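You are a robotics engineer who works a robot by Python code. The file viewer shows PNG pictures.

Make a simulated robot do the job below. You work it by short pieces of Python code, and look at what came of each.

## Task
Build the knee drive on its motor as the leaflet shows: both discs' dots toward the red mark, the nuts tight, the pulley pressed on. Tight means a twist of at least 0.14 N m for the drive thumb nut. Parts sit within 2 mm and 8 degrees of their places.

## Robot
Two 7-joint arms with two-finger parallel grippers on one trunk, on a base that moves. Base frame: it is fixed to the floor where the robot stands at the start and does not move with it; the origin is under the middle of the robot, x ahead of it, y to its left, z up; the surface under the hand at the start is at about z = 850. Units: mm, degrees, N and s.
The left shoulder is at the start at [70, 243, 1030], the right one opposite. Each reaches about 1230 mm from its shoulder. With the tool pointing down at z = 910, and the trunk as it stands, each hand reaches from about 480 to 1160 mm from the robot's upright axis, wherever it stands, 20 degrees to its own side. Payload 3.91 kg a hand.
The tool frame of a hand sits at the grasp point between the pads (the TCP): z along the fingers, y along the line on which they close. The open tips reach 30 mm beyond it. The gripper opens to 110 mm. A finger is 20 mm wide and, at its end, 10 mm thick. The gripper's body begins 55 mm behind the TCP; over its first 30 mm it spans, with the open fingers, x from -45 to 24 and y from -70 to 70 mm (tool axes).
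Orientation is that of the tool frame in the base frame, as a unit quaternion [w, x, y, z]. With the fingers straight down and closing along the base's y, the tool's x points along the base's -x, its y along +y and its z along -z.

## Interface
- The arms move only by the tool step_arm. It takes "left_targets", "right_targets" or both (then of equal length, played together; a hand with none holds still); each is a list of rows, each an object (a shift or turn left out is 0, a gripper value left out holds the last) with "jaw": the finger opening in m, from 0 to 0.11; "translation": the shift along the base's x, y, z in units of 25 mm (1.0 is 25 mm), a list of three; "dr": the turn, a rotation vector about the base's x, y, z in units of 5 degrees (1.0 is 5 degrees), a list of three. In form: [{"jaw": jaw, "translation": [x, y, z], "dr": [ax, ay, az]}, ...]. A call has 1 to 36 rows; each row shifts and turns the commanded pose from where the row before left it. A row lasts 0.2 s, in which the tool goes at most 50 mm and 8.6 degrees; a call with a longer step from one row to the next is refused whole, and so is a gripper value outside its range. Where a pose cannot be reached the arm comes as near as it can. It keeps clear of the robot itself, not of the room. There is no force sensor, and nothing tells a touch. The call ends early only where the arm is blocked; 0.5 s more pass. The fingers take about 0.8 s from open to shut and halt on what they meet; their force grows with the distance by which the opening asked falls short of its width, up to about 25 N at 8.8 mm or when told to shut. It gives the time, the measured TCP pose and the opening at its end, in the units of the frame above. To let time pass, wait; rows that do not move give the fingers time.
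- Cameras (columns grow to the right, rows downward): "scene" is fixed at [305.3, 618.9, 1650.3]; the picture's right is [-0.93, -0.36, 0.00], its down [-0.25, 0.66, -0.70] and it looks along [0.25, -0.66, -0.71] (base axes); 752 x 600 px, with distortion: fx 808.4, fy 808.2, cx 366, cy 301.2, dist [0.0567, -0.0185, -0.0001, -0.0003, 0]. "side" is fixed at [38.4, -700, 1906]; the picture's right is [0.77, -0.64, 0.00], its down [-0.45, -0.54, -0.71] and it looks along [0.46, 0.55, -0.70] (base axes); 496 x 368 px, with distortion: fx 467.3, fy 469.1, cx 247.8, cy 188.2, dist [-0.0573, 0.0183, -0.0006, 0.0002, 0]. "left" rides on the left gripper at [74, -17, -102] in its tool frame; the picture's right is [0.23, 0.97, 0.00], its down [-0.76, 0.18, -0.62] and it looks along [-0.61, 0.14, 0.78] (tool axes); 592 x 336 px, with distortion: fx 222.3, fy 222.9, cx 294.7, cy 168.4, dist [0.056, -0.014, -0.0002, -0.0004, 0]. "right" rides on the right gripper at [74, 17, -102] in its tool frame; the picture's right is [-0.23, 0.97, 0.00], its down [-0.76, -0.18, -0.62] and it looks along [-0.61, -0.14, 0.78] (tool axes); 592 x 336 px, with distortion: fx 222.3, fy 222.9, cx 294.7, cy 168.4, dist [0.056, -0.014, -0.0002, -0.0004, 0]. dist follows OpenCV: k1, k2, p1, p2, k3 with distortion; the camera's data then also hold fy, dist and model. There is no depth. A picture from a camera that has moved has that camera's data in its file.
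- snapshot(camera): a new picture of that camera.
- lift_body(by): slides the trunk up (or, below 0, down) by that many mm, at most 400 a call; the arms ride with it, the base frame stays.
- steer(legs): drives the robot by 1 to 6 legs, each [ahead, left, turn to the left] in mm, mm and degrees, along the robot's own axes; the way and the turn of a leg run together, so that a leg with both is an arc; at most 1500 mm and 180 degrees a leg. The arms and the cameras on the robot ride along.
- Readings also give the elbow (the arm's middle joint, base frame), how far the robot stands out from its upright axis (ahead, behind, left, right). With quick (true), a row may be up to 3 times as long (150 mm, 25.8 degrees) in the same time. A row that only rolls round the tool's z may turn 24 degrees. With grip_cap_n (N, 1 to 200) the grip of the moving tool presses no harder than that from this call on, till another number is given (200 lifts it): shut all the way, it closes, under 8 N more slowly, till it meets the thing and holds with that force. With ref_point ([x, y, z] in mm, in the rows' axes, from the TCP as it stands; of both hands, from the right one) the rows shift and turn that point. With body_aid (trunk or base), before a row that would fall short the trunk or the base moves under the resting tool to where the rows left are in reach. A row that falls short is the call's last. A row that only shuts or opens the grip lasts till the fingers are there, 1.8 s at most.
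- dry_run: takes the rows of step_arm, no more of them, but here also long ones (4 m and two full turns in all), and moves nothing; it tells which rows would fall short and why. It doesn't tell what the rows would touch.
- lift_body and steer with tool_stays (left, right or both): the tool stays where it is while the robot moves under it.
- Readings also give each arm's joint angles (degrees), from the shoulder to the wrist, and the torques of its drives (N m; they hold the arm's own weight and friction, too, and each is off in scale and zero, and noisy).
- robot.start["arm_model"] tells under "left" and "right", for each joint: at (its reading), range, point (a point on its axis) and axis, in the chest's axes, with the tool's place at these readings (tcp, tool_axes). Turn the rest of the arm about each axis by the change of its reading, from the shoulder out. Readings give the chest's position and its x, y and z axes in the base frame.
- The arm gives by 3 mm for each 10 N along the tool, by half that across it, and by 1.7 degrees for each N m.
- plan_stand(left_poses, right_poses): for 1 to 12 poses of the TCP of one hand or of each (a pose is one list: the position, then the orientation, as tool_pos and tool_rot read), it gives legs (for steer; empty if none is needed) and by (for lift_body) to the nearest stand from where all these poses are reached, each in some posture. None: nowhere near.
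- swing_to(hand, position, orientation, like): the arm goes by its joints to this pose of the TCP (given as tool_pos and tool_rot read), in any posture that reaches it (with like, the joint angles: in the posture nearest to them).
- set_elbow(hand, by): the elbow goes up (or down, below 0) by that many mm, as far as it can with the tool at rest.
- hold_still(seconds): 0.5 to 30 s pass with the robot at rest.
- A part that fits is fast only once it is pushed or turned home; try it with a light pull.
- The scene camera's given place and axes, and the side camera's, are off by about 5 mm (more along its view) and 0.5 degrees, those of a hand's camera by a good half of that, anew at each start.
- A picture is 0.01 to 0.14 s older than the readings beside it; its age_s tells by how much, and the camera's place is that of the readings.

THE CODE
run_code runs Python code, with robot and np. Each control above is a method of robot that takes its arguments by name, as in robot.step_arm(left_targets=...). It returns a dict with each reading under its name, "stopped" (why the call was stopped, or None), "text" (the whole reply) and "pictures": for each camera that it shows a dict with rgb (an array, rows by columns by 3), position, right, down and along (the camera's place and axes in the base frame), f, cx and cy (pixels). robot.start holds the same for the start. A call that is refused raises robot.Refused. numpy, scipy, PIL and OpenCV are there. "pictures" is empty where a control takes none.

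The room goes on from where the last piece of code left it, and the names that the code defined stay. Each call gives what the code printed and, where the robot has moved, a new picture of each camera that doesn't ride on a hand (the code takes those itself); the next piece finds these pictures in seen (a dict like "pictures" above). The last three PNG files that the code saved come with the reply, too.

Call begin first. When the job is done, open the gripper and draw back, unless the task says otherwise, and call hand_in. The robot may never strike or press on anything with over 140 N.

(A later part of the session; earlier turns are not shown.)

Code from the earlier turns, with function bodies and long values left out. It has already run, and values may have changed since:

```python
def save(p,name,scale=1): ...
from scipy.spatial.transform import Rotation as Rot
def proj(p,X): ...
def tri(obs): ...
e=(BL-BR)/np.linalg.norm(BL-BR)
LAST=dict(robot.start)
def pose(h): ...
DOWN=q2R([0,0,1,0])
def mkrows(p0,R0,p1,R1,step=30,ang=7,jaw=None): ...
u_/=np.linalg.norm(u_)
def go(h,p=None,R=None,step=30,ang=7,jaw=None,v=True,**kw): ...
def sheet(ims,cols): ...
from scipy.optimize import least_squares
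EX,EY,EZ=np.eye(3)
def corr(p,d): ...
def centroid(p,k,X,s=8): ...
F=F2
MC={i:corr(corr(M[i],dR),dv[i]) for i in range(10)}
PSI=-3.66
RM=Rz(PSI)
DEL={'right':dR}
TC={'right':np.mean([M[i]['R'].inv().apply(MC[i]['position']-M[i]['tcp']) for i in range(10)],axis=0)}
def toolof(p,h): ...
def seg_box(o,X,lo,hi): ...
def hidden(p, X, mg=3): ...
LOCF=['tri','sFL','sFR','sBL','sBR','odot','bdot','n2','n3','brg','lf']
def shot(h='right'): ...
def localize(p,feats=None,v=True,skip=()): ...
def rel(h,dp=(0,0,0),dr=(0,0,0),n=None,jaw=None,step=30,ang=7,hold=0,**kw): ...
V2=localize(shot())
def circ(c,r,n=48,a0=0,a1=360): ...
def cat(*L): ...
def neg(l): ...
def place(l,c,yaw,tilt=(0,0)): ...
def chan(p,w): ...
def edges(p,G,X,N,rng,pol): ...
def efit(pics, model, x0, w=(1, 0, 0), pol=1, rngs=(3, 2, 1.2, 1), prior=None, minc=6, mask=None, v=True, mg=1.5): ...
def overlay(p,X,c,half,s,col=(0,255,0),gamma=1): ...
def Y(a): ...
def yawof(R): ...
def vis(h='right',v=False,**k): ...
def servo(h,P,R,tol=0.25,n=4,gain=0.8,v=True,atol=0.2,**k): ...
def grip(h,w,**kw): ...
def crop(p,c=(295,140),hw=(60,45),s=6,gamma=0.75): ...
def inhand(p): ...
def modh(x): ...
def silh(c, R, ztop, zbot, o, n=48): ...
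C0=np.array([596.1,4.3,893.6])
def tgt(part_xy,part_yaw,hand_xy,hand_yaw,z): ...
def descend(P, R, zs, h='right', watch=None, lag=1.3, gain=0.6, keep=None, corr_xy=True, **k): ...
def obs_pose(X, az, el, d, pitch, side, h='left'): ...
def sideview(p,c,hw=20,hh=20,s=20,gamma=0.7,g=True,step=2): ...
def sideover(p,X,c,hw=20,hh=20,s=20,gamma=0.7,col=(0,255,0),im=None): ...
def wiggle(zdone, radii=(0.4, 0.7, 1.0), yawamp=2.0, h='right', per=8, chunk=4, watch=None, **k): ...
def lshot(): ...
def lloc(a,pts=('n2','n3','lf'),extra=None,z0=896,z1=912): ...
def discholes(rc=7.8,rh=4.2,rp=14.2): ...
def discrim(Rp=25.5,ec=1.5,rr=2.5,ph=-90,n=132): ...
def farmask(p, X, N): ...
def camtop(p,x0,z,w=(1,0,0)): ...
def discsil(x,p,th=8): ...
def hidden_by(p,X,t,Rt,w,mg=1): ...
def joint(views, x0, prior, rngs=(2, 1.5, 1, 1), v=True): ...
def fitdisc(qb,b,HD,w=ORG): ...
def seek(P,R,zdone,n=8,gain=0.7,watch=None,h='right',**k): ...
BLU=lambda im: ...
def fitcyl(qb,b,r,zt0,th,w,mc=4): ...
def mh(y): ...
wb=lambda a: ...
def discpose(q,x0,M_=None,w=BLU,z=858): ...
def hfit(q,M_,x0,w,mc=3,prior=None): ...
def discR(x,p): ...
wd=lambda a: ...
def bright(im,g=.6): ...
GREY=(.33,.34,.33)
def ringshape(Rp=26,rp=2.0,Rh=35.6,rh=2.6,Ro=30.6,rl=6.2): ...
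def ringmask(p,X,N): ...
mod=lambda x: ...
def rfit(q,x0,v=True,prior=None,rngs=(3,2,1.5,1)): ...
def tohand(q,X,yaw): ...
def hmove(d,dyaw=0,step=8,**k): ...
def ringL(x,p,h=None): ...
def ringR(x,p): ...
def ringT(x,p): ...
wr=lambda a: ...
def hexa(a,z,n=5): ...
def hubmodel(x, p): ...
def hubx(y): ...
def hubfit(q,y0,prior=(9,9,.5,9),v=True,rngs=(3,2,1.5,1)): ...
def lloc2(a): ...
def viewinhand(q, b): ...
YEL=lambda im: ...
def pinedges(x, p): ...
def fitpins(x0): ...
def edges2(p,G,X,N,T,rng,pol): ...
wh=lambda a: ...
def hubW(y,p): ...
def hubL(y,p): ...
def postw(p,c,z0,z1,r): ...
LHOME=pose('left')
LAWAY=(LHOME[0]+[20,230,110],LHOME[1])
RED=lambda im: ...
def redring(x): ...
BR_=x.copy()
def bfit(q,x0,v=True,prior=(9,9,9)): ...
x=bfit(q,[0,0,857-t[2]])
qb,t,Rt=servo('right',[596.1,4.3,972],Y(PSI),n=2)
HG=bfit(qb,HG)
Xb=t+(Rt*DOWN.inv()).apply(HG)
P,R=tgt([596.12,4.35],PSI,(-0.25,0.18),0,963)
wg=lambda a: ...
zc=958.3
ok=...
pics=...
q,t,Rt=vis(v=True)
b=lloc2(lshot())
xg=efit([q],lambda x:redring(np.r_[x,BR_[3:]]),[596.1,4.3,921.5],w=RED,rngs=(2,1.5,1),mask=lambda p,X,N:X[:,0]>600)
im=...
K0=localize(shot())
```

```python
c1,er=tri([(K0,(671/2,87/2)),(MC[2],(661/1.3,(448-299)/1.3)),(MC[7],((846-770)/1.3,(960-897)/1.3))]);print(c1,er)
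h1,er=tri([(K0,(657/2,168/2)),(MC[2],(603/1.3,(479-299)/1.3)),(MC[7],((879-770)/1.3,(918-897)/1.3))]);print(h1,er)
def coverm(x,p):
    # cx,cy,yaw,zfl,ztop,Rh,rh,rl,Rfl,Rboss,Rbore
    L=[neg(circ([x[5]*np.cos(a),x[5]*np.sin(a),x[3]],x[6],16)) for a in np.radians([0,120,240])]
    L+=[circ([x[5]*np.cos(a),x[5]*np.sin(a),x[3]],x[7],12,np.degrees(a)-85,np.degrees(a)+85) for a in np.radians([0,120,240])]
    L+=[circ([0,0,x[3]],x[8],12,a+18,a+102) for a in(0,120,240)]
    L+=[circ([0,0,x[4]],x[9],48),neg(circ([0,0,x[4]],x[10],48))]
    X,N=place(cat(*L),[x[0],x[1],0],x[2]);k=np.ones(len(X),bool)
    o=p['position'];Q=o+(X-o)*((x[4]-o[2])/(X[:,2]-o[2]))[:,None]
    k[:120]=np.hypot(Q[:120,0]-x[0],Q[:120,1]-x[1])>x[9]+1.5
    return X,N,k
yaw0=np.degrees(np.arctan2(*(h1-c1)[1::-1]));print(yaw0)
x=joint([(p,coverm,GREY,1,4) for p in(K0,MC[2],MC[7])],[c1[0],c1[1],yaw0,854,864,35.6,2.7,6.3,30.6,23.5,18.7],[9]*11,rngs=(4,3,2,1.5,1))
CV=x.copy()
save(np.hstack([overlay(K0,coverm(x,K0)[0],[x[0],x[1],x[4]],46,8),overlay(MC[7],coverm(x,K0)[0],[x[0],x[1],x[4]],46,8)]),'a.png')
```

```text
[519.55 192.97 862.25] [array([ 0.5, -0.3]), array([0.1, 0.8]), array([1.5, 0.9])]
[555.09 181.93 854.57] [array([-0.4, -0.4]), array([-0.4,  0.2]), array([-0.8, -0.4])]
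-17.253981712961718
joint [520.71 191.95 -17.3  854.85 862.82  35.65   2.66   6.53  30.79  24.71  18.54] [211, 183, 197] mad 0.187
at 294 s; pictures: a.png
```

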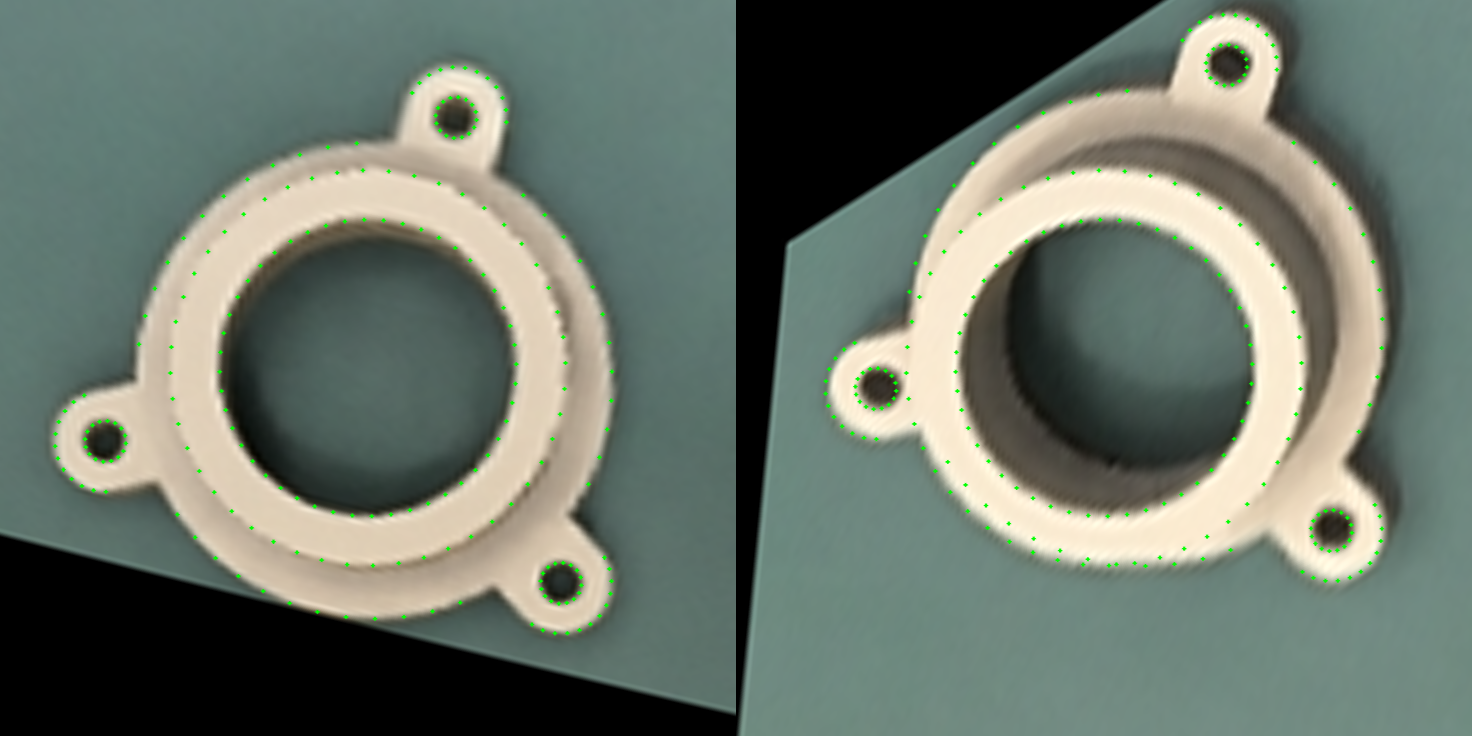

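```python
def covx(y): return np.r_[y[0],y[1],y[3],y[2]-(CV[4]-CV[3]),y[2],CV[5:]]
def covH(y,p):
    X,N,k=coverm(covx(y),p);k=k.copy();near=farmask(p,X,N);k[48:168]&=~near[48:168];return X,N,k
def cfit(q,y0,prior=(9,9,9,9),v=True,rngs=(3,2,1.5,1)): return joint([(inhand(q),covH,GREY,1,3)],y0,prior,rngs=rngs,v=v)
P=np.array([CV[0],CV[1],910]);R=Y(CV[2])
go('right',P+[0,0,30],R,jaw=62);go('right',P,R,step=15);print(LAST['right_joint angles'])
servo('right',P,R,n=1)
pics=descend(P,R,[897,890,886.2],lag=2)
q=pics[-1];t,Rt=toolof(q,'right');localize(q);y=cfit(q,[0,0,CV[4]-t[2],0]);print(t,pose('right')[0])
save(overlay(inhand(q),covH(y,inhand(q))[0],[0,0,y[2]],48,10,gamma=.8),'a.png')
```

```text
right at [519.2 191.7 940. ] err [-1.51 -0.25  0.  ] rot err [-0.15 -0.21  0.28] w 63.6
right at [520.7 192.6 911.1] err [-0.01  0.65  1.1 ] rot err [0.26 0.19 0.16] w 62.2
[95.9, 10.5, -86.2, 115.1, -83.2, 91.5, -58.1]
no features
no features
servo 1 left over [-0.45  0.43  1.06] [-0.21 -0.18  0.25]
no features
no features
z cmd 897.0 lag 0.98 xy err [ 2.27 -0.33] rot [ 0.25  0.13 -0.22] w 62.2 
no features
z cmd 890.0 lag -2.42 xy err [ 1.32 -1.1 ] rot [ 0.19  0.16 -0.36] w 62.2 
no features
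z cmd 886.2 lag 1.07 xy err [1.74 0.88] rot [ 0.22  0.15 -0.34] w 62.2 
no features
joint [ -1.     1.06 -24.66   0.39] [152] mad 0.102
[522.45 192.83 887.27] [521.7 193.3 885.7]
at 299 s; pictures: scene, side, a.png
```

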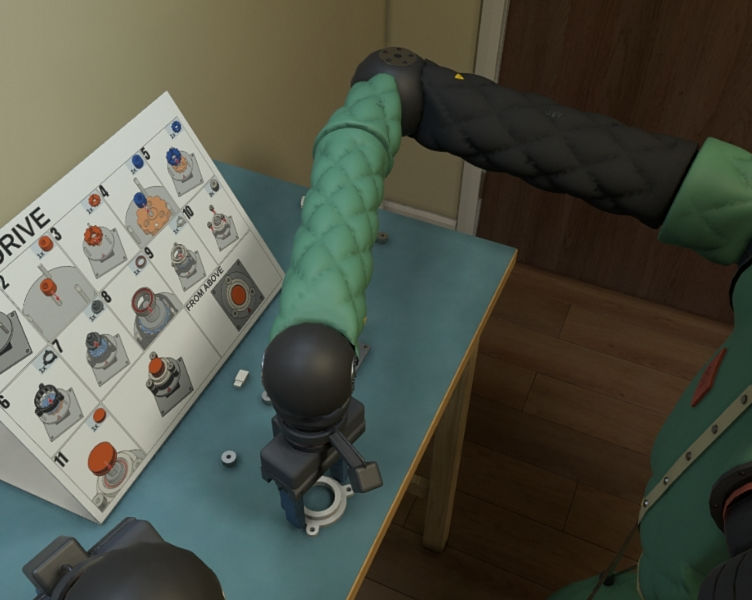

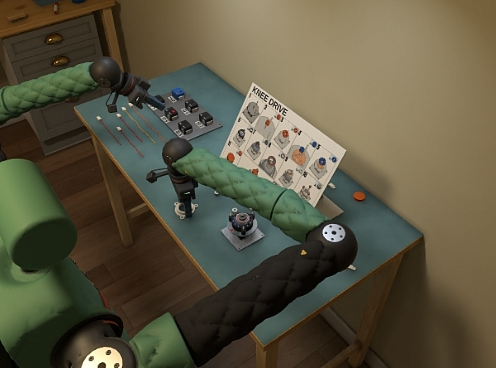

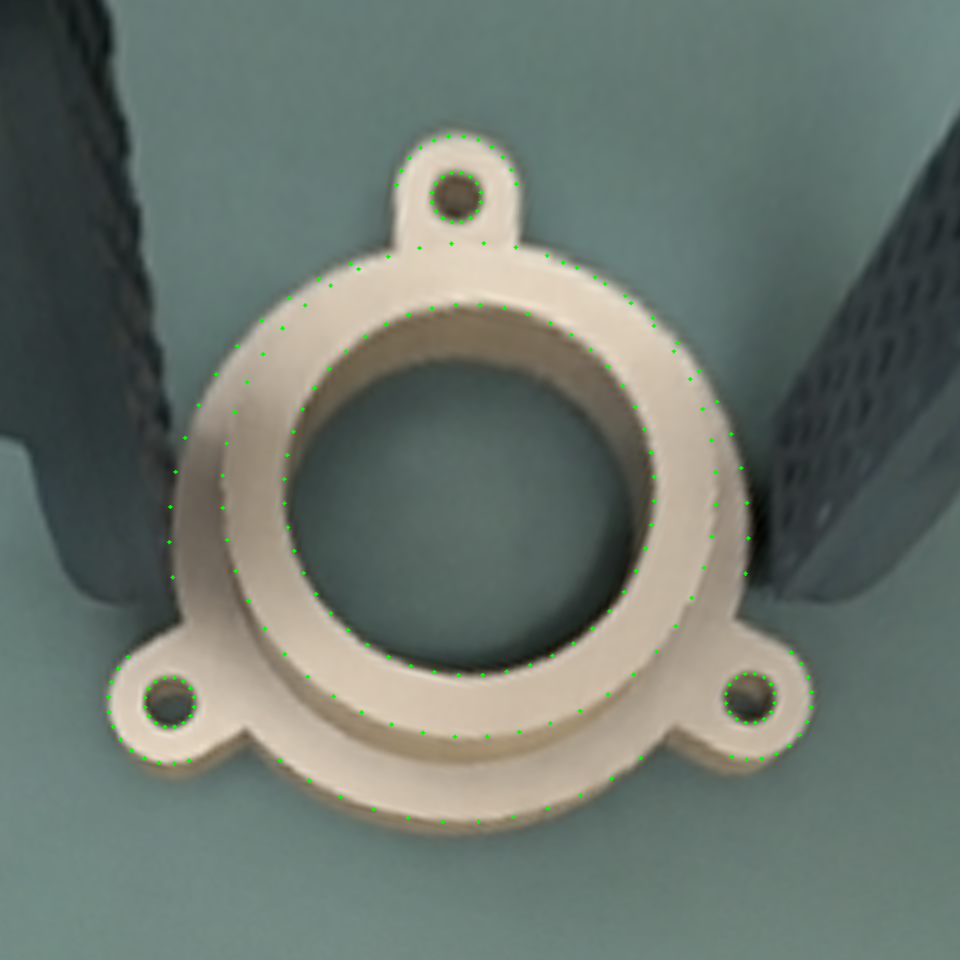

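```python
hmove([-0.7,1.0,-0.3],0.3)
grip('right',0,grip_cap_n=24)
rel('right',(0,0,30),step=10)
q=shot();HV=cfit(q,[0,0,-24.3,0])
rel('right',(0,0,80))
go('right',[596,4.3,995],Y(PSI))
go('left',LHOME[0]+[10,40,30]);go('left',LHOME[0]+[3,0,0],LHOME[1],step=15)
P,R=tgt(C0,PSI,HV[:2],HV[3],968)
rel('right',(0,0,-15))
qb,t,Rt=servo('right',P,R,n=2);HV=cfit(qb,HV)
b=lloc2(lshot())
def covR(x,p):
    X,N,k=covH(np.r_[0,0,0,0],p) if False else coverm(covx(np.r_[x[:4]]),p)
    k=k.copy();near=farmask(p,X,N);k[48:168]&=~near[48:168]
    Rr=Rot.from_rotvec(np.radians([x[4],x[5],0]));return Rr.apply(X-x[:3])+x[:3],N,k
def covL(x,p):
    loc=cat(circ([0,0,-12.8],CV[8],10,138,175),circ([-17.8,30.83,-12.8],CV[7],14,70,180),circ([0,0,0],CV[9],12,-85,-45))
    X,N=place(loc,x[:3],x[3],x[4:6]);return X,N,np.ones(len(X),bool)
Xd=t+(Rt*DOWN.inv()).apply(HV[:3]);x=np.r_[Xd,yawof(Rt)+HV[3],0,0]
save(sideover(b,np.vstack([covL(x,b)[0]]),[596.1,4.3,928],45,25,16),'a.png')
save(overlay(qb,covR(x,qb)[0],x[:3],50,10,gamma=.8),'b.png')
```

```text
width 49.0
joint [  0.06   0.11 -23.74  -0.04] [137] mad 0.105
right at [596.1   4.3 994.4] err [ 0.1  0.  -0.6] rot err [-0.12 -0.11 -0.24] w 49.0
left at [594.3 217.8 973.6] err [-1.8 -0.1 -0.5] rot err [ 0.06 -0.01  0.15] w 0.3
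left at [590.3 178.7 942.6] err [ 1.2  0.8 -1.5] rot err [0. 0. 0.] w 0.3
servo 2 left over [-0.08 -0.11  0.35] [ 0.04 -0.    0.18]
joint [  0.14   0.09 -23.85  -0.09] [136] mad 0.108
camfit [-0.07  0.1  -0.06  0.02  0.02 -0.01] n 44 mad 0.1993308140473123 pts [-0.06 -0.    0.02 -0.01 -0.01 -0.02]
at 311 s; pictures: scene, side, a.png, b.png
```

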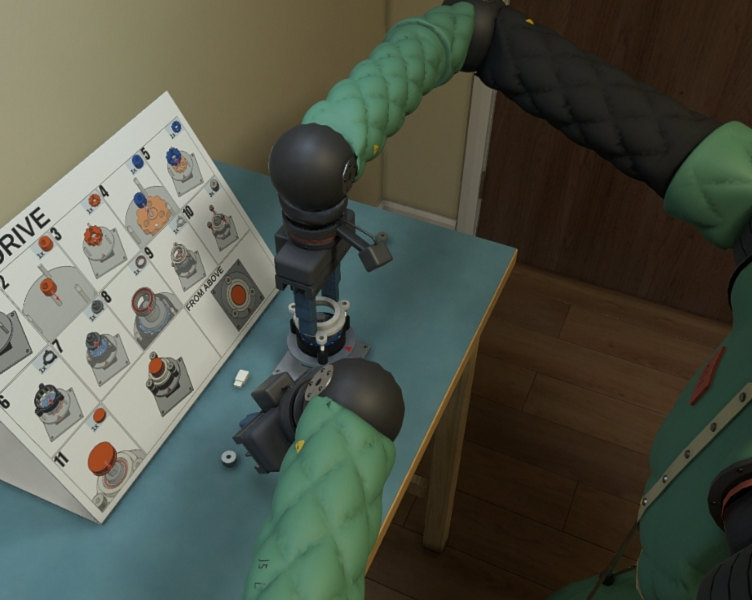

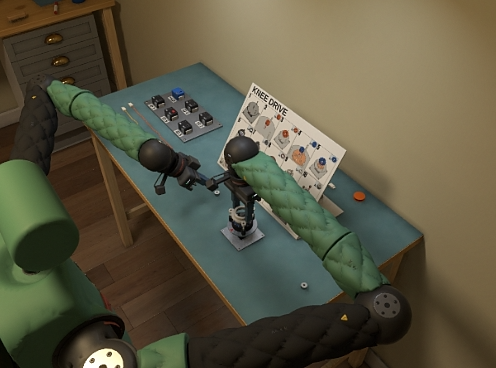

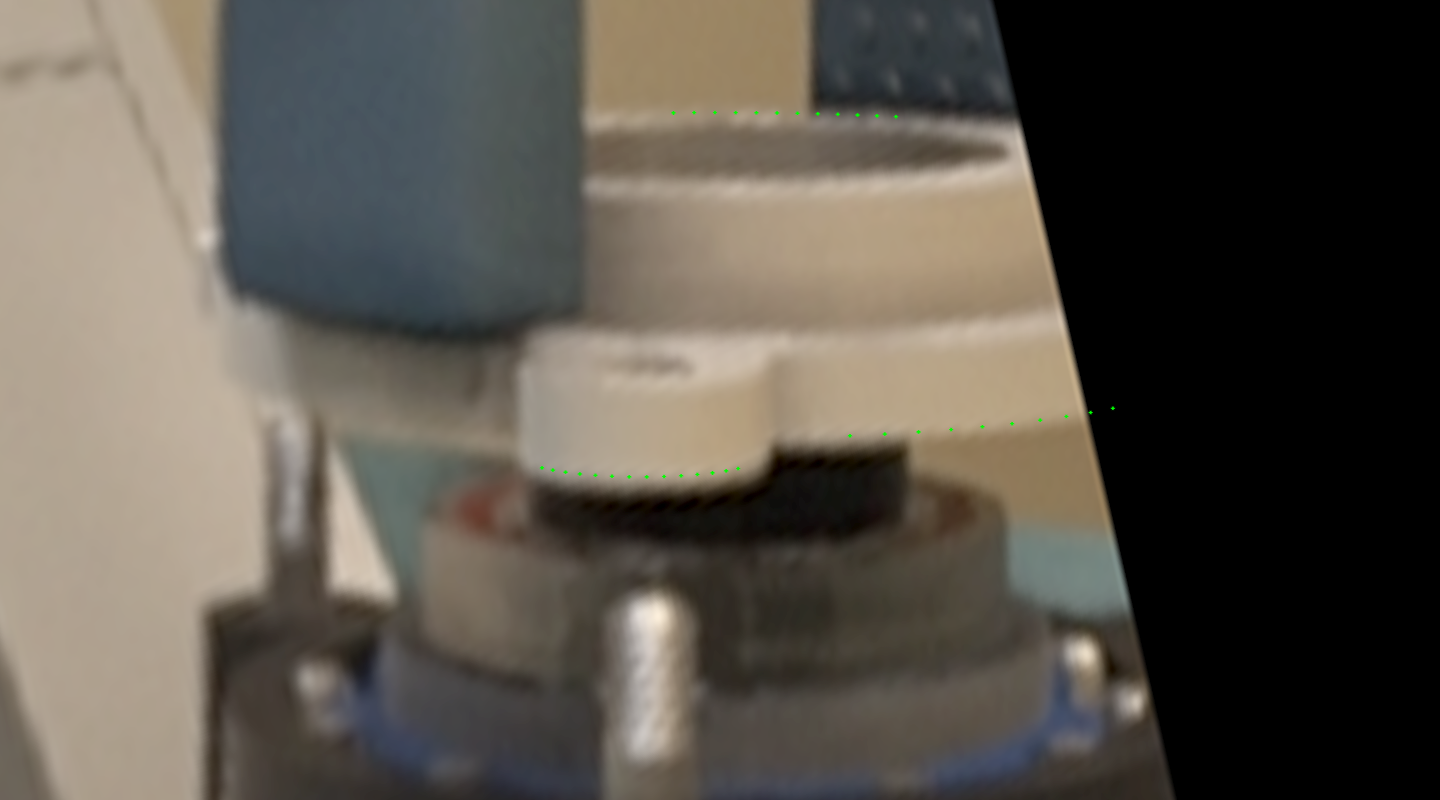

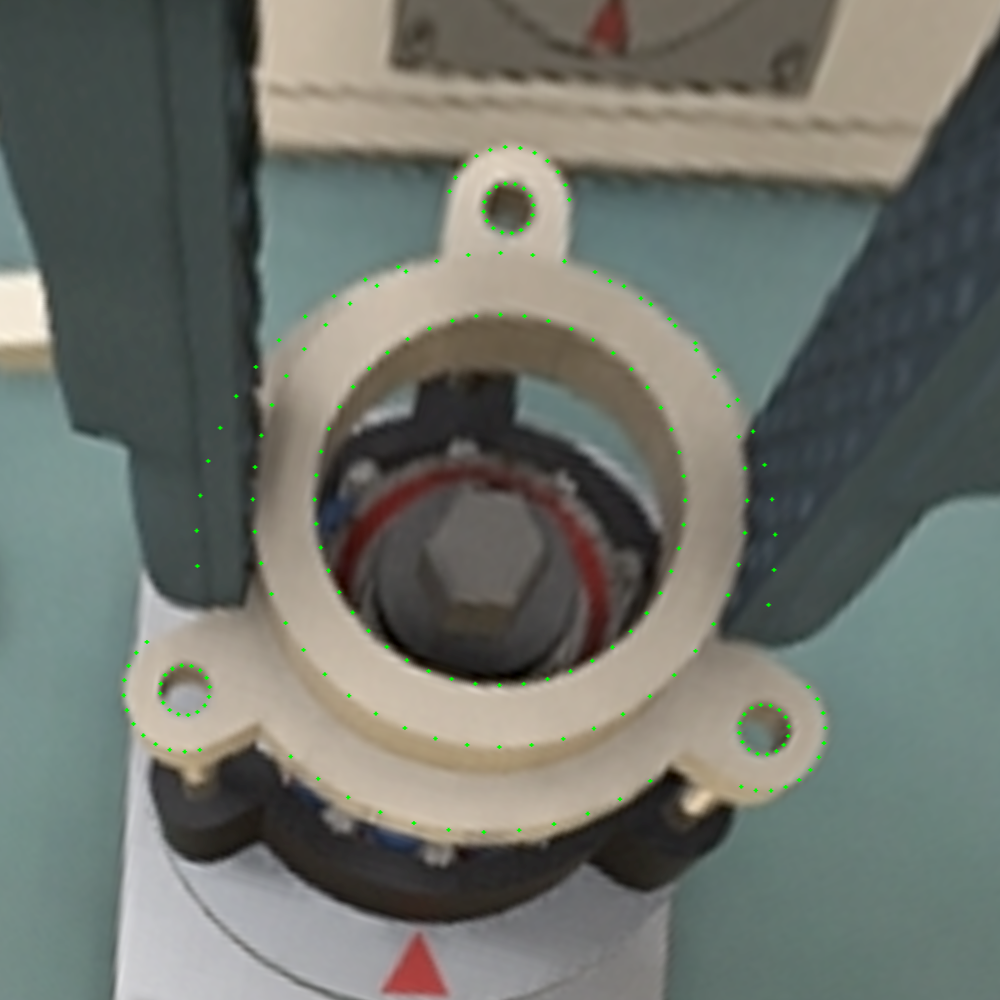

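```python
P,R=tgt(C0,PSI,HV[:2],HV[3],963)
wv=lambda a:cfit(a,HV,v=False,rngs=(1.5,1))
rel('right',(0,0,0),(0,0,0.15))
zc=960.4
pics=descend(P,R,[zc+4,zc+2,zc+.7,zc-.5,zc-2],watch=wv,lag=3,gain=.5)
ok,q,t,Rt=seek(P,R,zc-1.2,watch=wv,n=2)
if not ok: ok,q,t,Rt=wiggle(zc-1.2,watch=wv,radii=(0.6,1.0),yawamp=0.3,chunk=2)
print('studs',ok)
if ok:
    P2=P+[0.2,-0.25,0];zc=953.3
    pics=descend(P2,R,[956.5,zc+1.5,zc+.3,zc-.9,zc-2.2],watch=wv,lag=2.6,gain=.5)
    ok,q,t,Rt=seek(P2,R,zc-1.2,watch=wv,n=2)
    print('bearing',ok)
b=lshot()
save(np.hstack([crop(q,hw=(70,60),s=5),sideview(b,[596.1,4.3,920],30,20,15,.8)[0]]),'a.png')
```

```text
z cmd 964.4 lag -0.07 xy err [ 0.15 -0.04] rot [-0.18 -0.01 -0.25] w 49.0 [  0.14   0.09 -23.84  -0.11]
z cmd 962.4 lag -0.16 xy err [-0.12 -0.23] rot [-0.17  0.02 -0.24] w 49.0 [  0.05   0.12 -23.7   -0.11]
z cmd 961.1 lag -0.04 xy err [-0.2   0.07] rot [-0.18 -0.08 -0.26] w 49.0 [  0.09   0.11 -23.76  -0.11]
z cmd 959.9 lag -0.05 xy err [-0.39 -0.29] rot [-0.17 -0.04 -0.25] w 49.0 [  0.04   0.13 -23.68  -0.09]
z cmd 958.4 lag -0.53 xy err [ 0.27 -0.22] rot [-0.17  0.01 -0.26] w 49.0 [  0.07   0.12 -23.72  -0.08]
studs True
z cmd 956.5 lag 0.65 xy err [0.04 0.75] rot [-0.19  0.   -0.23] w 49.0 [  0.1    0.09 -23.77  -0.08]
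z cmd 954.8 lag 0.58 xy err [-0.37  0.09] rot [-0.17 -0.02 -0.24] w 49.0 [  0.09   0.1  -23.76  -0.08]
z cmd 953.6 lag 0.35 xy err [ 0.05 -0.14] rot [-0.15 -0.02 -0.2 ] w 49.0 [  0.08   0.11 -23.74  -0.02]
z cmd 952.4 lag 0.13 xy err [0.11 0.32] rot [-0.17  0.02 -0.24] w 49.0 [  0.06   0.12 -23.73  -0.06]
z cmd 951.1 lag 1.02 xy err [0.14 0.25] rot [-0.18  0.03 -0.25] w 49.0 [  0.09   0.11 -23.77  -0.13]
seek z 951.74 xy err [0.02 0.02] [  0.05   0.11 -23.76  -0.06]
bearing True
at 317 s; pictures: scene, side, a.png
```

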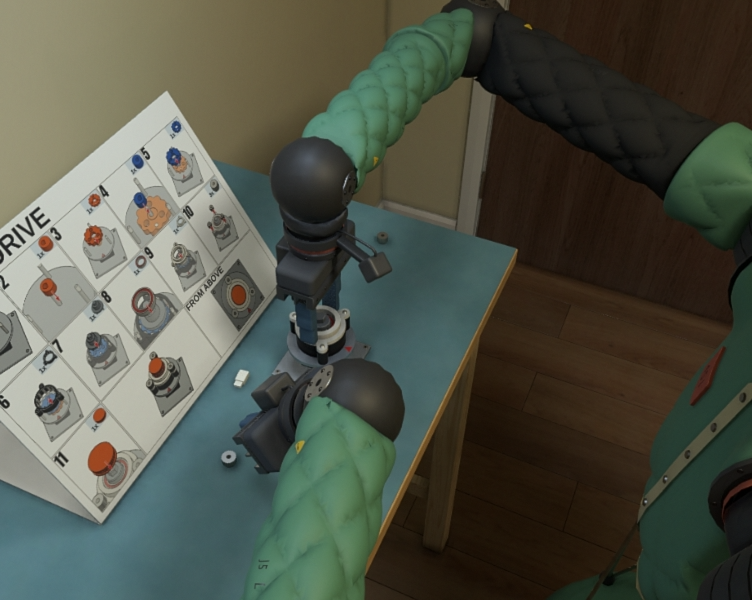

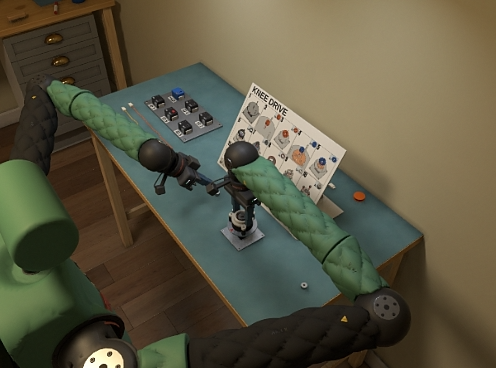

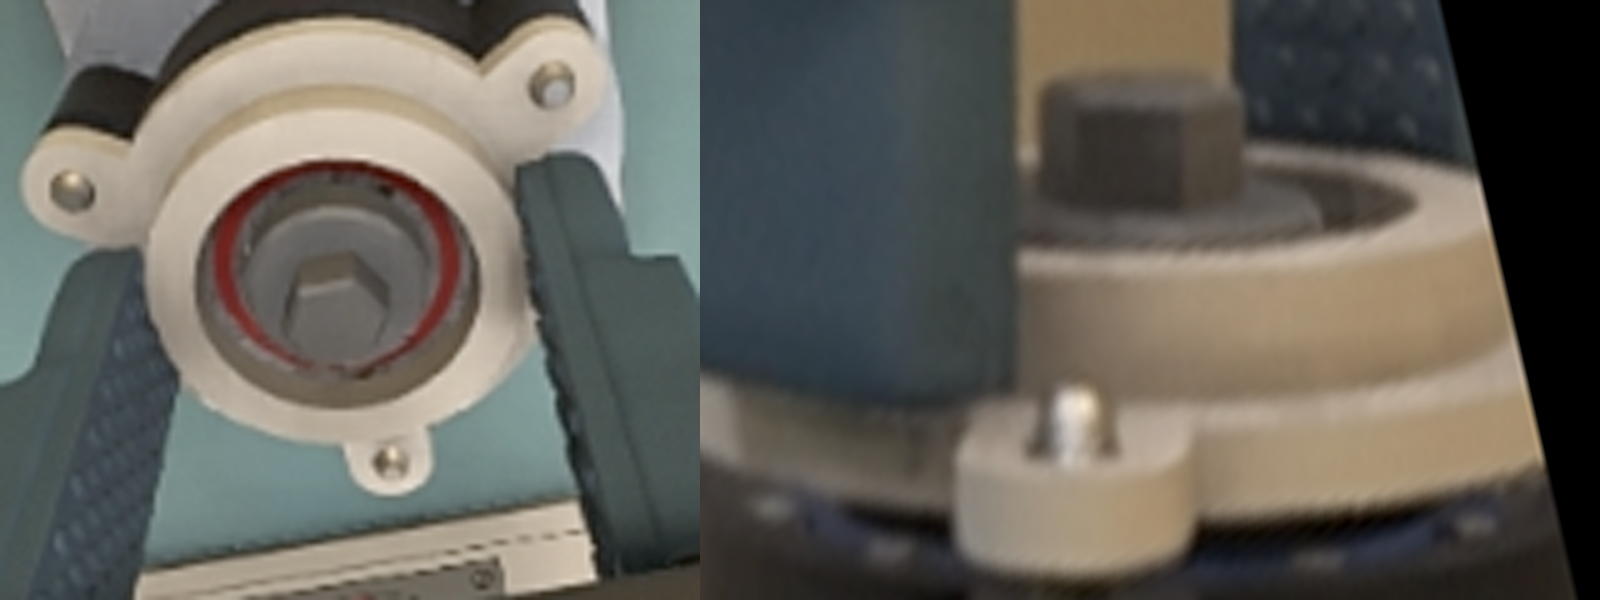

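```python
pics=descend(P,R,[950,948.5,947,945.5,944.5],watch=wv,lag=2.3,gain=.5)
q=pics[-1];b=lshot();print(toolof(q,'right')[0])
save(np.hstack([crop(q,hw=(70,60),s=5),sideview(b,[596.1,4.3,915],30,20,15,.7)[0]]),'a.png')
```

```text
z cmd 950.0 lag 0.64 xy err [ 0.1  -0.45] rot [-0.06  0.02 -0.14] w 49.0 [  0.07   0.1  -23.79   0.04]
z cmd 948.5 lag 0.17 xy err [ 0.27 -0.42] rot [-0.04  0.07 -0.12] w 49.0 [ -0.01   0.14 -23.65  -0.06]
z cmd 947.0 lag 1.24 xy err [ 0.24 -0.35] rot [-0.06  0.05 -0.13] w 49.0 [ -0.03   0.14 -23.63  -0.19]
z cmd 945.5 lag 1.77 xy err [-0.09 -0.01] rot [-0.02 -0.08 -0.31] w 49.0 [  0.     0.14 -23.73   0.09]
z cmd 944.5 lag 2.76 xy err [-0.09 -0.08] rot [ 0.13 -0.03 -0.36] w 49.0 [ -0.01   0.14 -23.7    0.11]
LAGGING
[595.87   4.14 947.26]
at 319 s; pictures: scene, side, a.png
```

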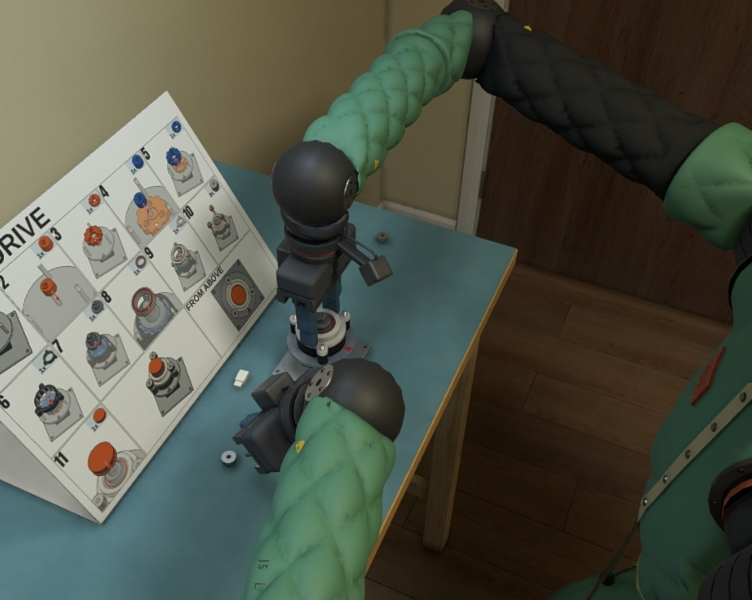

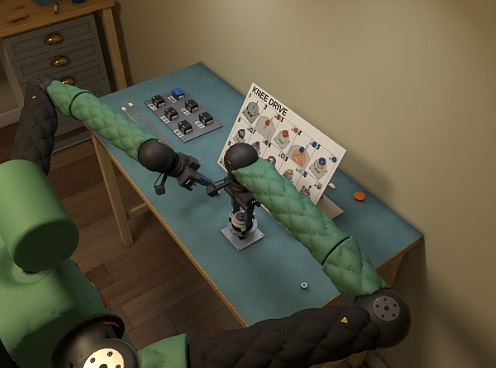

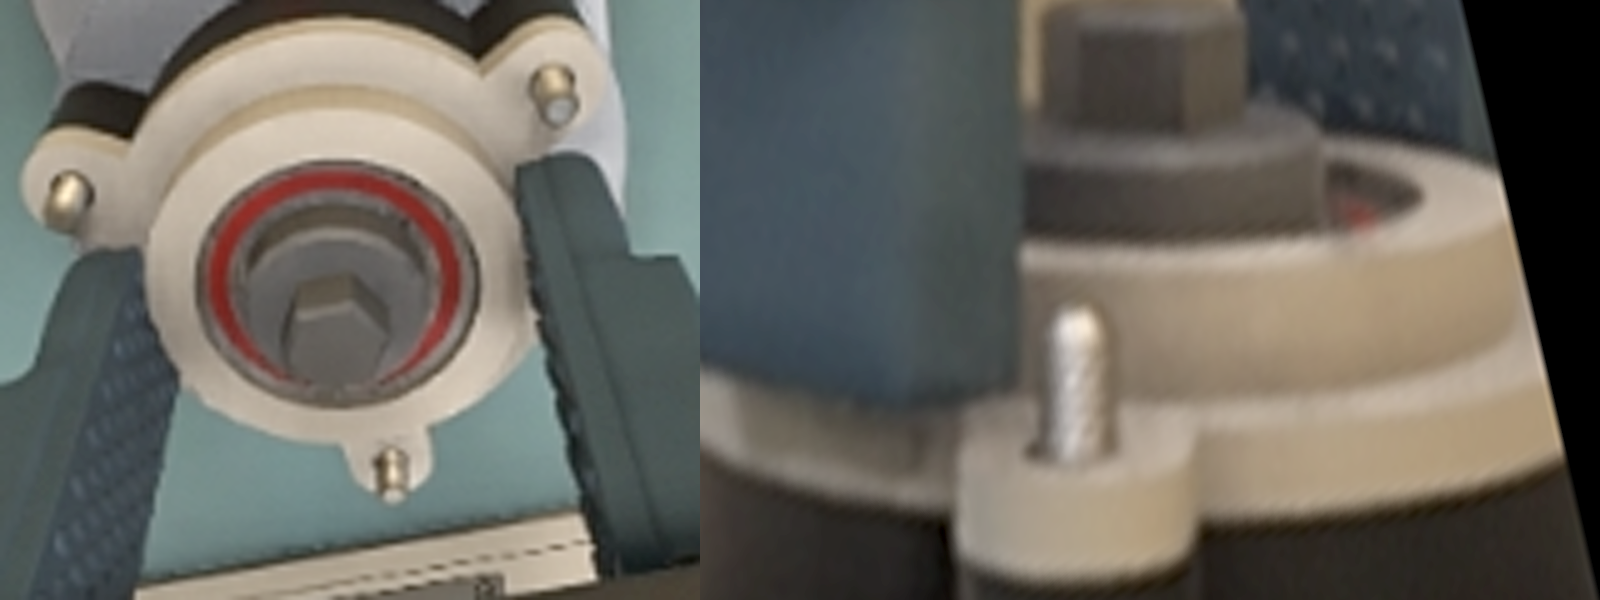

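```python
rel('right',(0,0,2));grip('right',60);rel('right',(0,0,45),step=12)
W=[]
q,t,Rt=vis(v=True);W.append(q);bcov=lloc(lshot(),z0=916.5,z1=921)
go('left',LHOME[0]+[10,40,30],step=15);go('left',LAWAY[0]+[0,40,20],LAWAY[1])
for yw,pp in[(-50,[605,-5,985]),(-100,[596,-15,985]),(45,[608,20,985]),(-3.7,[625,4,985])]:
    go('right',pp,Y(yw),jaw=100);rel('right');W.append(localize(shot()))
def covW(y,p):
    X,N,k=coverm(covx(y),p);k=k.copy();near=farmask(p,X,N);k[48:168]&=~near[48:168];k[:48]=False
    o=p['position']
    for z in(927.6,935.8):
        Q=o+(X-o)*((z-o[2])/(X[:,2]-o[2]))[:,None];k&=np.hypot(Q[:,0]-C0[0],Q[:,1]-C0[1])>(13 if z<930 else 8)
    return X,N,k
y=joint([(p,covW,GREY,1,4) for p in W],[596.1,4.3,923.4,PSI],[9]*4);COVW=y.copy();print(RM.inv().apply(y[:3]-C0))
save(sheet([overlay(p,covW(y,p)[0][covW(y,p)[2]],[*C0[:2],923.3],46,6) for p in W],3),'a.png')
```

```text
width 60.3
loc d [ 0.1   0.03  0.67  0.13 -0.    0.11] {'tri': 0.13, 'sFL': 0.1, 'sFR': 0.06, 'n2': 0.03, 'n3': 0.01, 'n1': 0.08}
camfit [ 0.09  0.07  0.03  0.02 -0.02 -0.03] n 46 mad 0.19906331481371825 pts [-0.09  0.    0.04 -0.02  0.41 -0.01]
left at [596.  216.9 973.1] err [-0.1 -1.  -1. ] rot err [-0.08 -0.2   0.12] w 0.3
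left at [ 608.3  448.  1074.2] err [2.2 0.1 0.1] rot err [-0.12 -0.09 -0.03] w 0.3
right at [604.   -5.5 985.2] err [-1.  -0.5  0.2] rot err [-0.41 -0.06 -0.41] w 99.8
loc d [-0.01  0.3   0.36 -0.02 -0.03  0.02] {'tri': 0.03, 'sFR': 0.04, 'sBL': 0.01}
right at [596.3 -15.3 985.9] err [ 0.3 -0.3  0.9] rot err [-0.18 -0.15  0.02] w 99.8
loc d [ 0.12 -0.41  0.18  0.01 -0.01  0.06] {'tri': 1.26, 'sFL': 0.12, 'sBR': 0.01, 'lf': 0.04}
right at [608.9  22.7 985.7] err [0.9 2.7 0.7] rot err [-0.34  0.23  0.28] w 99.8
loc d [-0.52 -0.57  0.31  0.06  0.05 -0.08] {'tri': 0.04, 'sFL': 0.04, 'sBR': 0.04, 'n2': 0.05}
right at [626.    3.7 984.2] err [ 1.  -0.3 -0.8] rot err [0.   0.   0.15] w 99.8
loc d [-0.18  0.09  1.29 -0.02  0.06  0.1 ] {'sFR': 0.07, 'sBL': 0.13, 'n2': 0.04, 'n3': 0.07, 'n1': 0.08}
joint [596.23   4.27 923.15  -3.37] [117, 120, 110, 129, 122] mad 0.103
[ 0.13 -0.02 29.55]
at 336 s; pictures: scene, side, a.png
```

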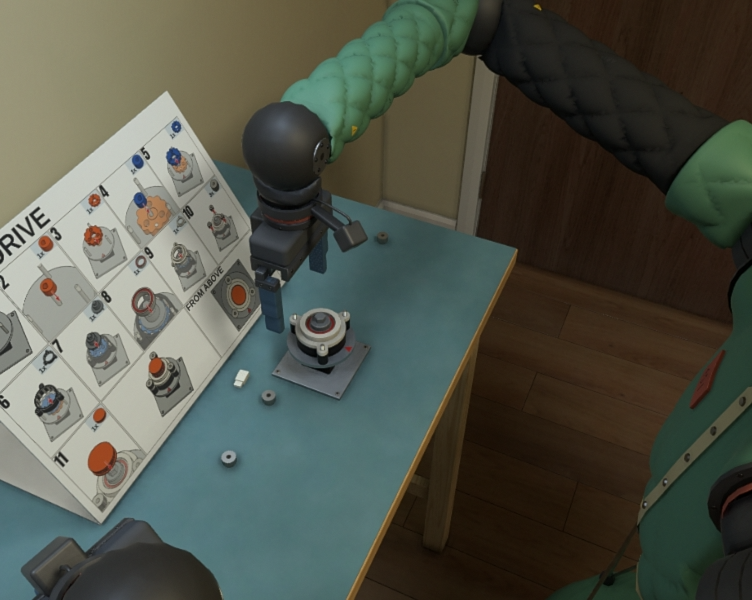

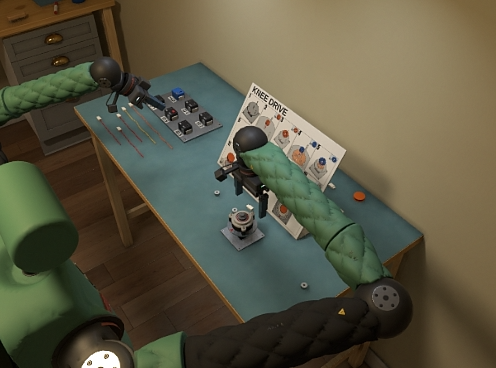

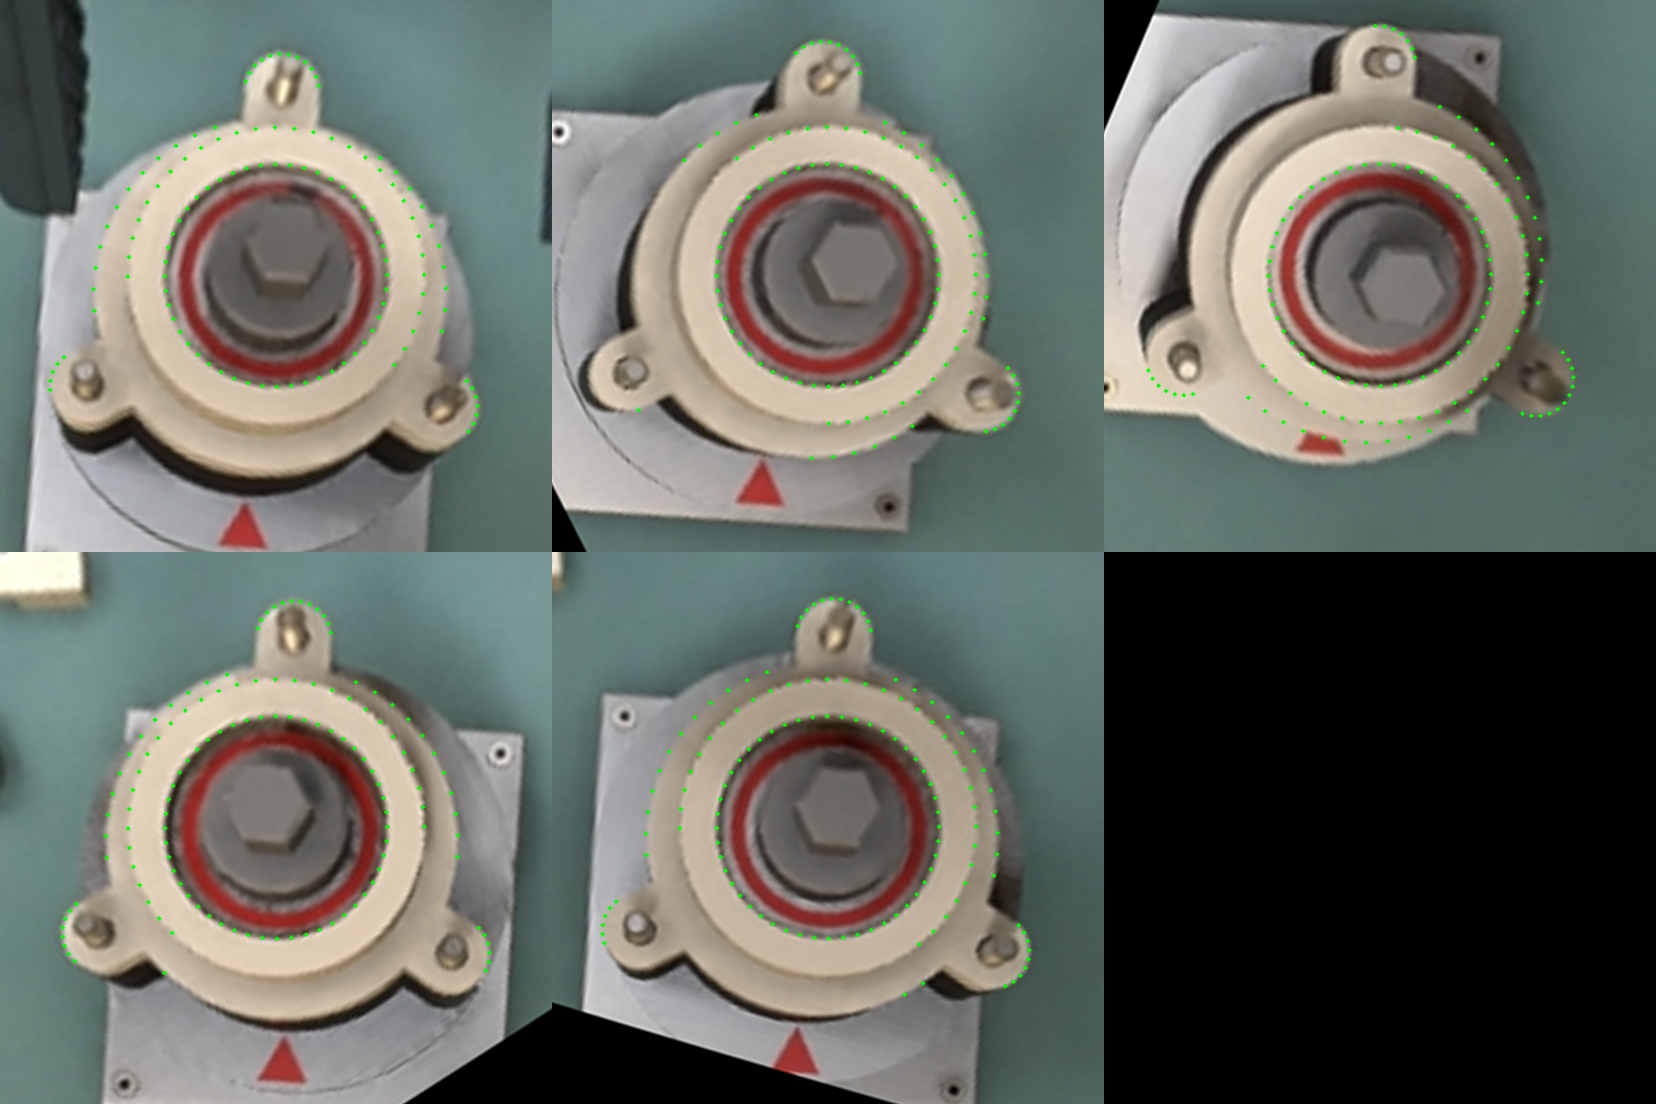

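```python
SX=[C0+RM.apply([35.63*np.cos(a),35.63*np.sin(a),0]) for a in np.radians([0,120,240])]
OCC=[(C0[0],C0[1],43,888,893.4),(C0[0],C0[1],31,894,915),(C0[0],C0[1],24.5,915,922.9),(C0[0],C0[1],12.2,915,927.7),(C0[0],C0[1],7,927,936)]+[(s[0],s[1],6.4,894,915) for s in SX]+[(s[0],s[1],2.8,915,923.5) for s in SX]
NUTOCC={}
def occl(p,X,mg=0.0):
    X=np.atleast_2d(X);o=np.array(p['position']);m=np.zeros(len(X),bool)
    for cx,cy,r,z0,z1 in OCC+list(NUTOCC.values()):
        for z in np.linspace(z0,z1,5):
            t=(z-o[2])/(X[:,2]-o[2]);Q=o+(X-o)*t[:,None]
            m|=(z>X[:,2]+.15)&(t>0)&(np.hypot(Q[:,0]-cx,Q[:,1]-cy)<r+mg)
    return m
CEDGE=coverm(covx(COVW),W[0])[:2]
def localize2(p,v=True,skip=(),held=0):
    q=p;d0=np.zeros(6);G=chan(p,GREY)
    def blocked(q,X,mg):
        m=hidden(q,X,2)|occl(q,X,mg)
        if held:
            t,Rt=toolof(q,'right');m|=seg_box(TC['right'],Rt.inv().apply(X-t),[-held-1,-held-1,15],[held+1,held+1,42])
        return m
    for it,rng in enumerate((4,2,1.2)):
        ob=[]
        for k in LOCF:
            if k in skip:continue
            rad=dict(tri=5.5,lf=14).get(k,3.5);X=F[k];U,V=(-e,-u_) if k=='lf' else(EX,EY)
            ring=np.array([X+rad*(np.cos(a)*U+np.sin(a)*V) for a in np.arange(8)*np.pi/4])
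            if k=='tri': ring=X+RM.apply([[6.5,0,0],[-3,5.5,0],[-3,-5.5,0],[2,3,0],[2,-3,0]])
            if blocked(q,ring,0).any():continue
            dd=X-q['position']
            if k!='lf' and -dd[2]/np.linalg.norm(dd)<0.4:continue
            try: uv=centroid(q,k,X)
            except Exception: continue
            if np.isfinite(uv).all():ob.append((k,uv))
        X,N=CEDGE;k=np.ones(len(X),bool);k[:48]=False;k[120:168]=False;k[48:120]&=~farmask(q,X,N)[48:120]
        k&=~blocked(q,X,0)&~blocked(q,X+1.2*N,0)
        m,n2,sc=edges(q,G,X,N,rng,1);k&=sc>5
        Xs=np.array([F[a] for a,_ in ob]).reshape(-1,3);uv=np.array([u for _,u in ob]).reshape(-1,2)
        def res(d):
            c=corr(p,d);r1=(proj(c,Xs)-uv).ravel()/0.12 if len(ob) else np.zeros(0)
            return np.r_[r1,((proj(c,X)-m)*n2).sum(1)[k]/0.4,d[:3]/0.7,d[3:]/0.12]
        s=least_squares(res,d0,loss='soft_l1' if it==0 else 'cauchy',f_scale=2.0);d0=s.x;q=corr(p,d0)
    er=np.linalg.norm(s.fun[:2*len(ob)].reshape(-1,2),axis=1)*.12;ee=s.fun[2*len(ob):-6]*.4
    q['q']=(len(ob),int(k.sum()))
    if v:print('loc2',d0,{a:round(float(x),2) for (a,_),x in zip(ob,er)},'edges',k.sum(),round(float(np.median(abs(ee))),2) if k.any() else '')
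    return q
for p in W:
    a=corr(p['raw'],DEL['right']);a.update(hand='right',w=p['w'],raw=p['raw']);a=localize2(a);print(toolof(a,'right')[0]-toolof(p,'right')[0])
def vis(h='right',v=False,**k):
    q=localize2(shot(h),v=v,**k);t,R=toolof(q,h);return q,t,R
go('right',[F['n3'][0],F['n3'][1],975],Y(0),jaw=30)
go('right',[F['n3'][0],F['n3'][1],905],Y(0),step=15)
P=np.array([F['n3'][0],F['n3'][1],900]);R=Y(0)
q,t,Rt=servo('right',P,R,n=1);localize2(q)
def nutshape(x): return cat(circ(x[:3],x[3],36),neg(circ(x[:3],x[4],16)))
x=efit([q,V2,MC[1],MC[0]],nutshape,[*F['n3'],8.4,2.4],w=GREY);NUT=x[3:].copy()
save(overlay(q,nutshape(x)[0],x[:3],14,22),'a.png')
```

```text
loc2 [ 0.26  0.06  0.75  0.15 -0.02  0.09] {'tri': 0.07, 'sFL': 0.15, 'sFR': 0.13, 'n2': 0.02, 'n3': 0.06, 'n1': 0.09} edges 88 0.11
[ 0.07  0.09 -0.06]
loc2 [-0.15  0.49  0.71  0.06 -0.02  0.04] {'tri': 0.04, 'sFR': 0.05, 'sBL': 0.08} edges 84 0.1
[ 0.01 -0.25 -0.26]
loc2 [-0.17 -0.02  0.42  0.11  0.06  0.06] {'sFL': 0.04, 'sBR': 0.02, 'lf': 0.07} edges 77 0.18
[-0.23 -0.2  -0.09]
loc2 [-0.76 -0.44  0.3   0.09  0.09 -0.05] {'tri': 0.02, 'sFL': 0.05, 'sBR': 0.05, 'n2': 0.06} edges 97 0.1
[ 0.11 -0.09  0.05]
loc2 [-0.04  0.32  1.42  0.04  0.04  0.09] {'sFR': 0.09, 'sBL': 0.13, 'n2': 0.04, 'n3': 0.06, 'n1': 0.07} edges 87 0.2
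[ 0.16  0.05 -0.03]
right at [636.9 180.6 974.6] err [ 1.02 -0.55 -0.4 ] rot err [-0.23 -0.11 -0.34] w 30.3
right at [635.1 181.1 906.1] err [-0.78 -0.05  1.1 ] rot err [0.11 0.   0.11] w 30.3
servo 1 left over [ 0.12  0.45 -1.18] [ 0.01 -0.14 -0.08]
loc2 [-0.08  0.05 -0.05  0.01  0.03  0.01] {'sFL': 0.01, 'sBL': 0.04, 'n2': 0.04, 'n3': 0.01} edges 2 0.2
fit [635.89 181.11 861.75   8.26   2.71] n 203 mad 0.101
at 340 s; pictures: scene, side, a.png
```

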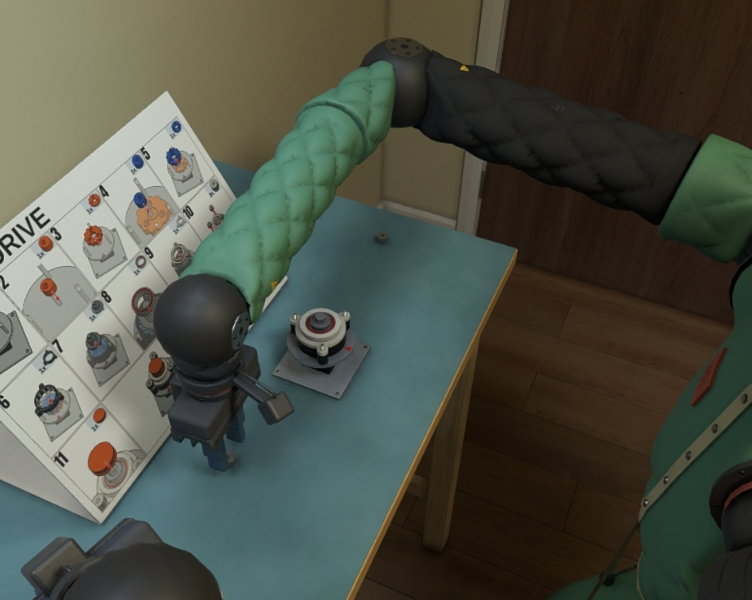

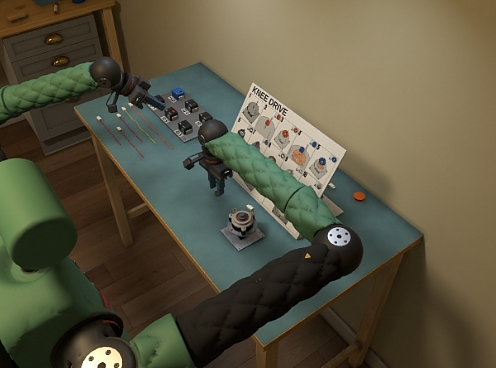

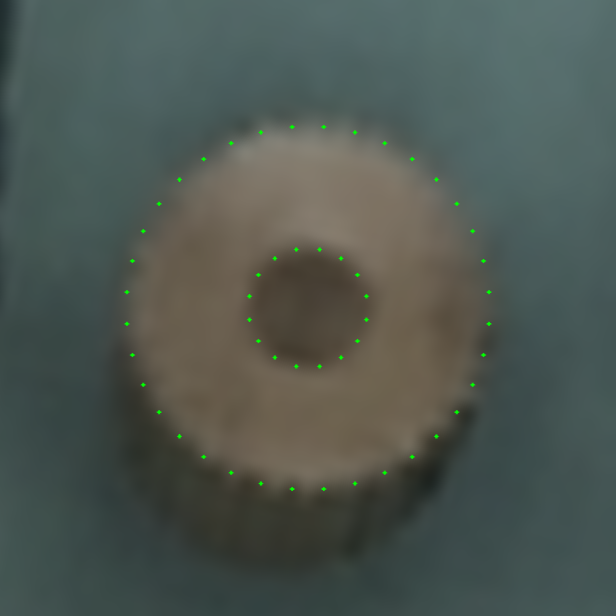

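```python
pics=descend(P,R,[894,889,885.6],lag=2)
q=pics[-1];t,Rt=toolof(q,'right');ZN=861.75-t[2]
def nfit(q,x0,v=True,z=None):
    z=x0[2] if z is None else z
    x=efit([inhand(q)],lambda x:nutshape([x[0],x[1],z,*NUT]),x0[:2],w=GREY,pol=0,rngs=(2,1.5,1),v=v,minc=2,mg=.5);return np.r_[x,z]
hn=nfit(q,[0,0,ZN])
if np.hypot(*hn[:2])>.4:
    hmove([hn[0],hn[1],0]);q,t,Rt=vis();ZN=861.75-t[2];hn=nfit(q,[0,0,ZN])
grip('right',0,grip_cap_n=24)
q,t,Rt=vis(skip=('n3',));print(t)
rel('right',(0,0,30),step=10);LOCF.remove('n3')
q=shot();hn=nfit(q,hn)
rel('right',(0,0,65))
go('right',[SX[1][0],SX[1][1],980],Y(0))
tL2,RL2,C,uv=obs_pose([590,15,920],105,9,335,47,36);print(tL2,C,uv)
print(robot.dry_run(left_targets=mkrows(*pose('left'),tL2,RL2))['text'])
save(overlay(inhand(q),nutshape([*hn,*NUT])[0],[0,0,ZN],14,22,gamma=.7),'a.png')
```

```text
z cmd 894.0 lag -0.63 xy err [-0.47  0.45] rot [-0.02  0.02  0.07] w 30.3 
z cmd 889.0 lag -0.42 xy err [0.09 0.74] rot [-0.04 -0.05  0.1 ] w 30.3 
z cmd 885.6 lag -0.63 xy err [ 0.22 -0.1 ] rot [-0.02 -0.02  0.07] w 30.3 
fit [-0.28  0.08] n 50 mad 0.128
width 15.7
[635.62 180.69 884.27]
fit [0.75 0.06] n 31 mad 0.109
right at [582.4  35.9 977.5] err [ 2.11 -0.33 -2.5 ] rot err [-0.11  0.    0.23] w 15.7
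[611.18 269.98 948.28] [504.36 334.6  972.41] [ 79.13 120.47]
every row is in reach
at 346 s; pictures: scene, side, a.png
```

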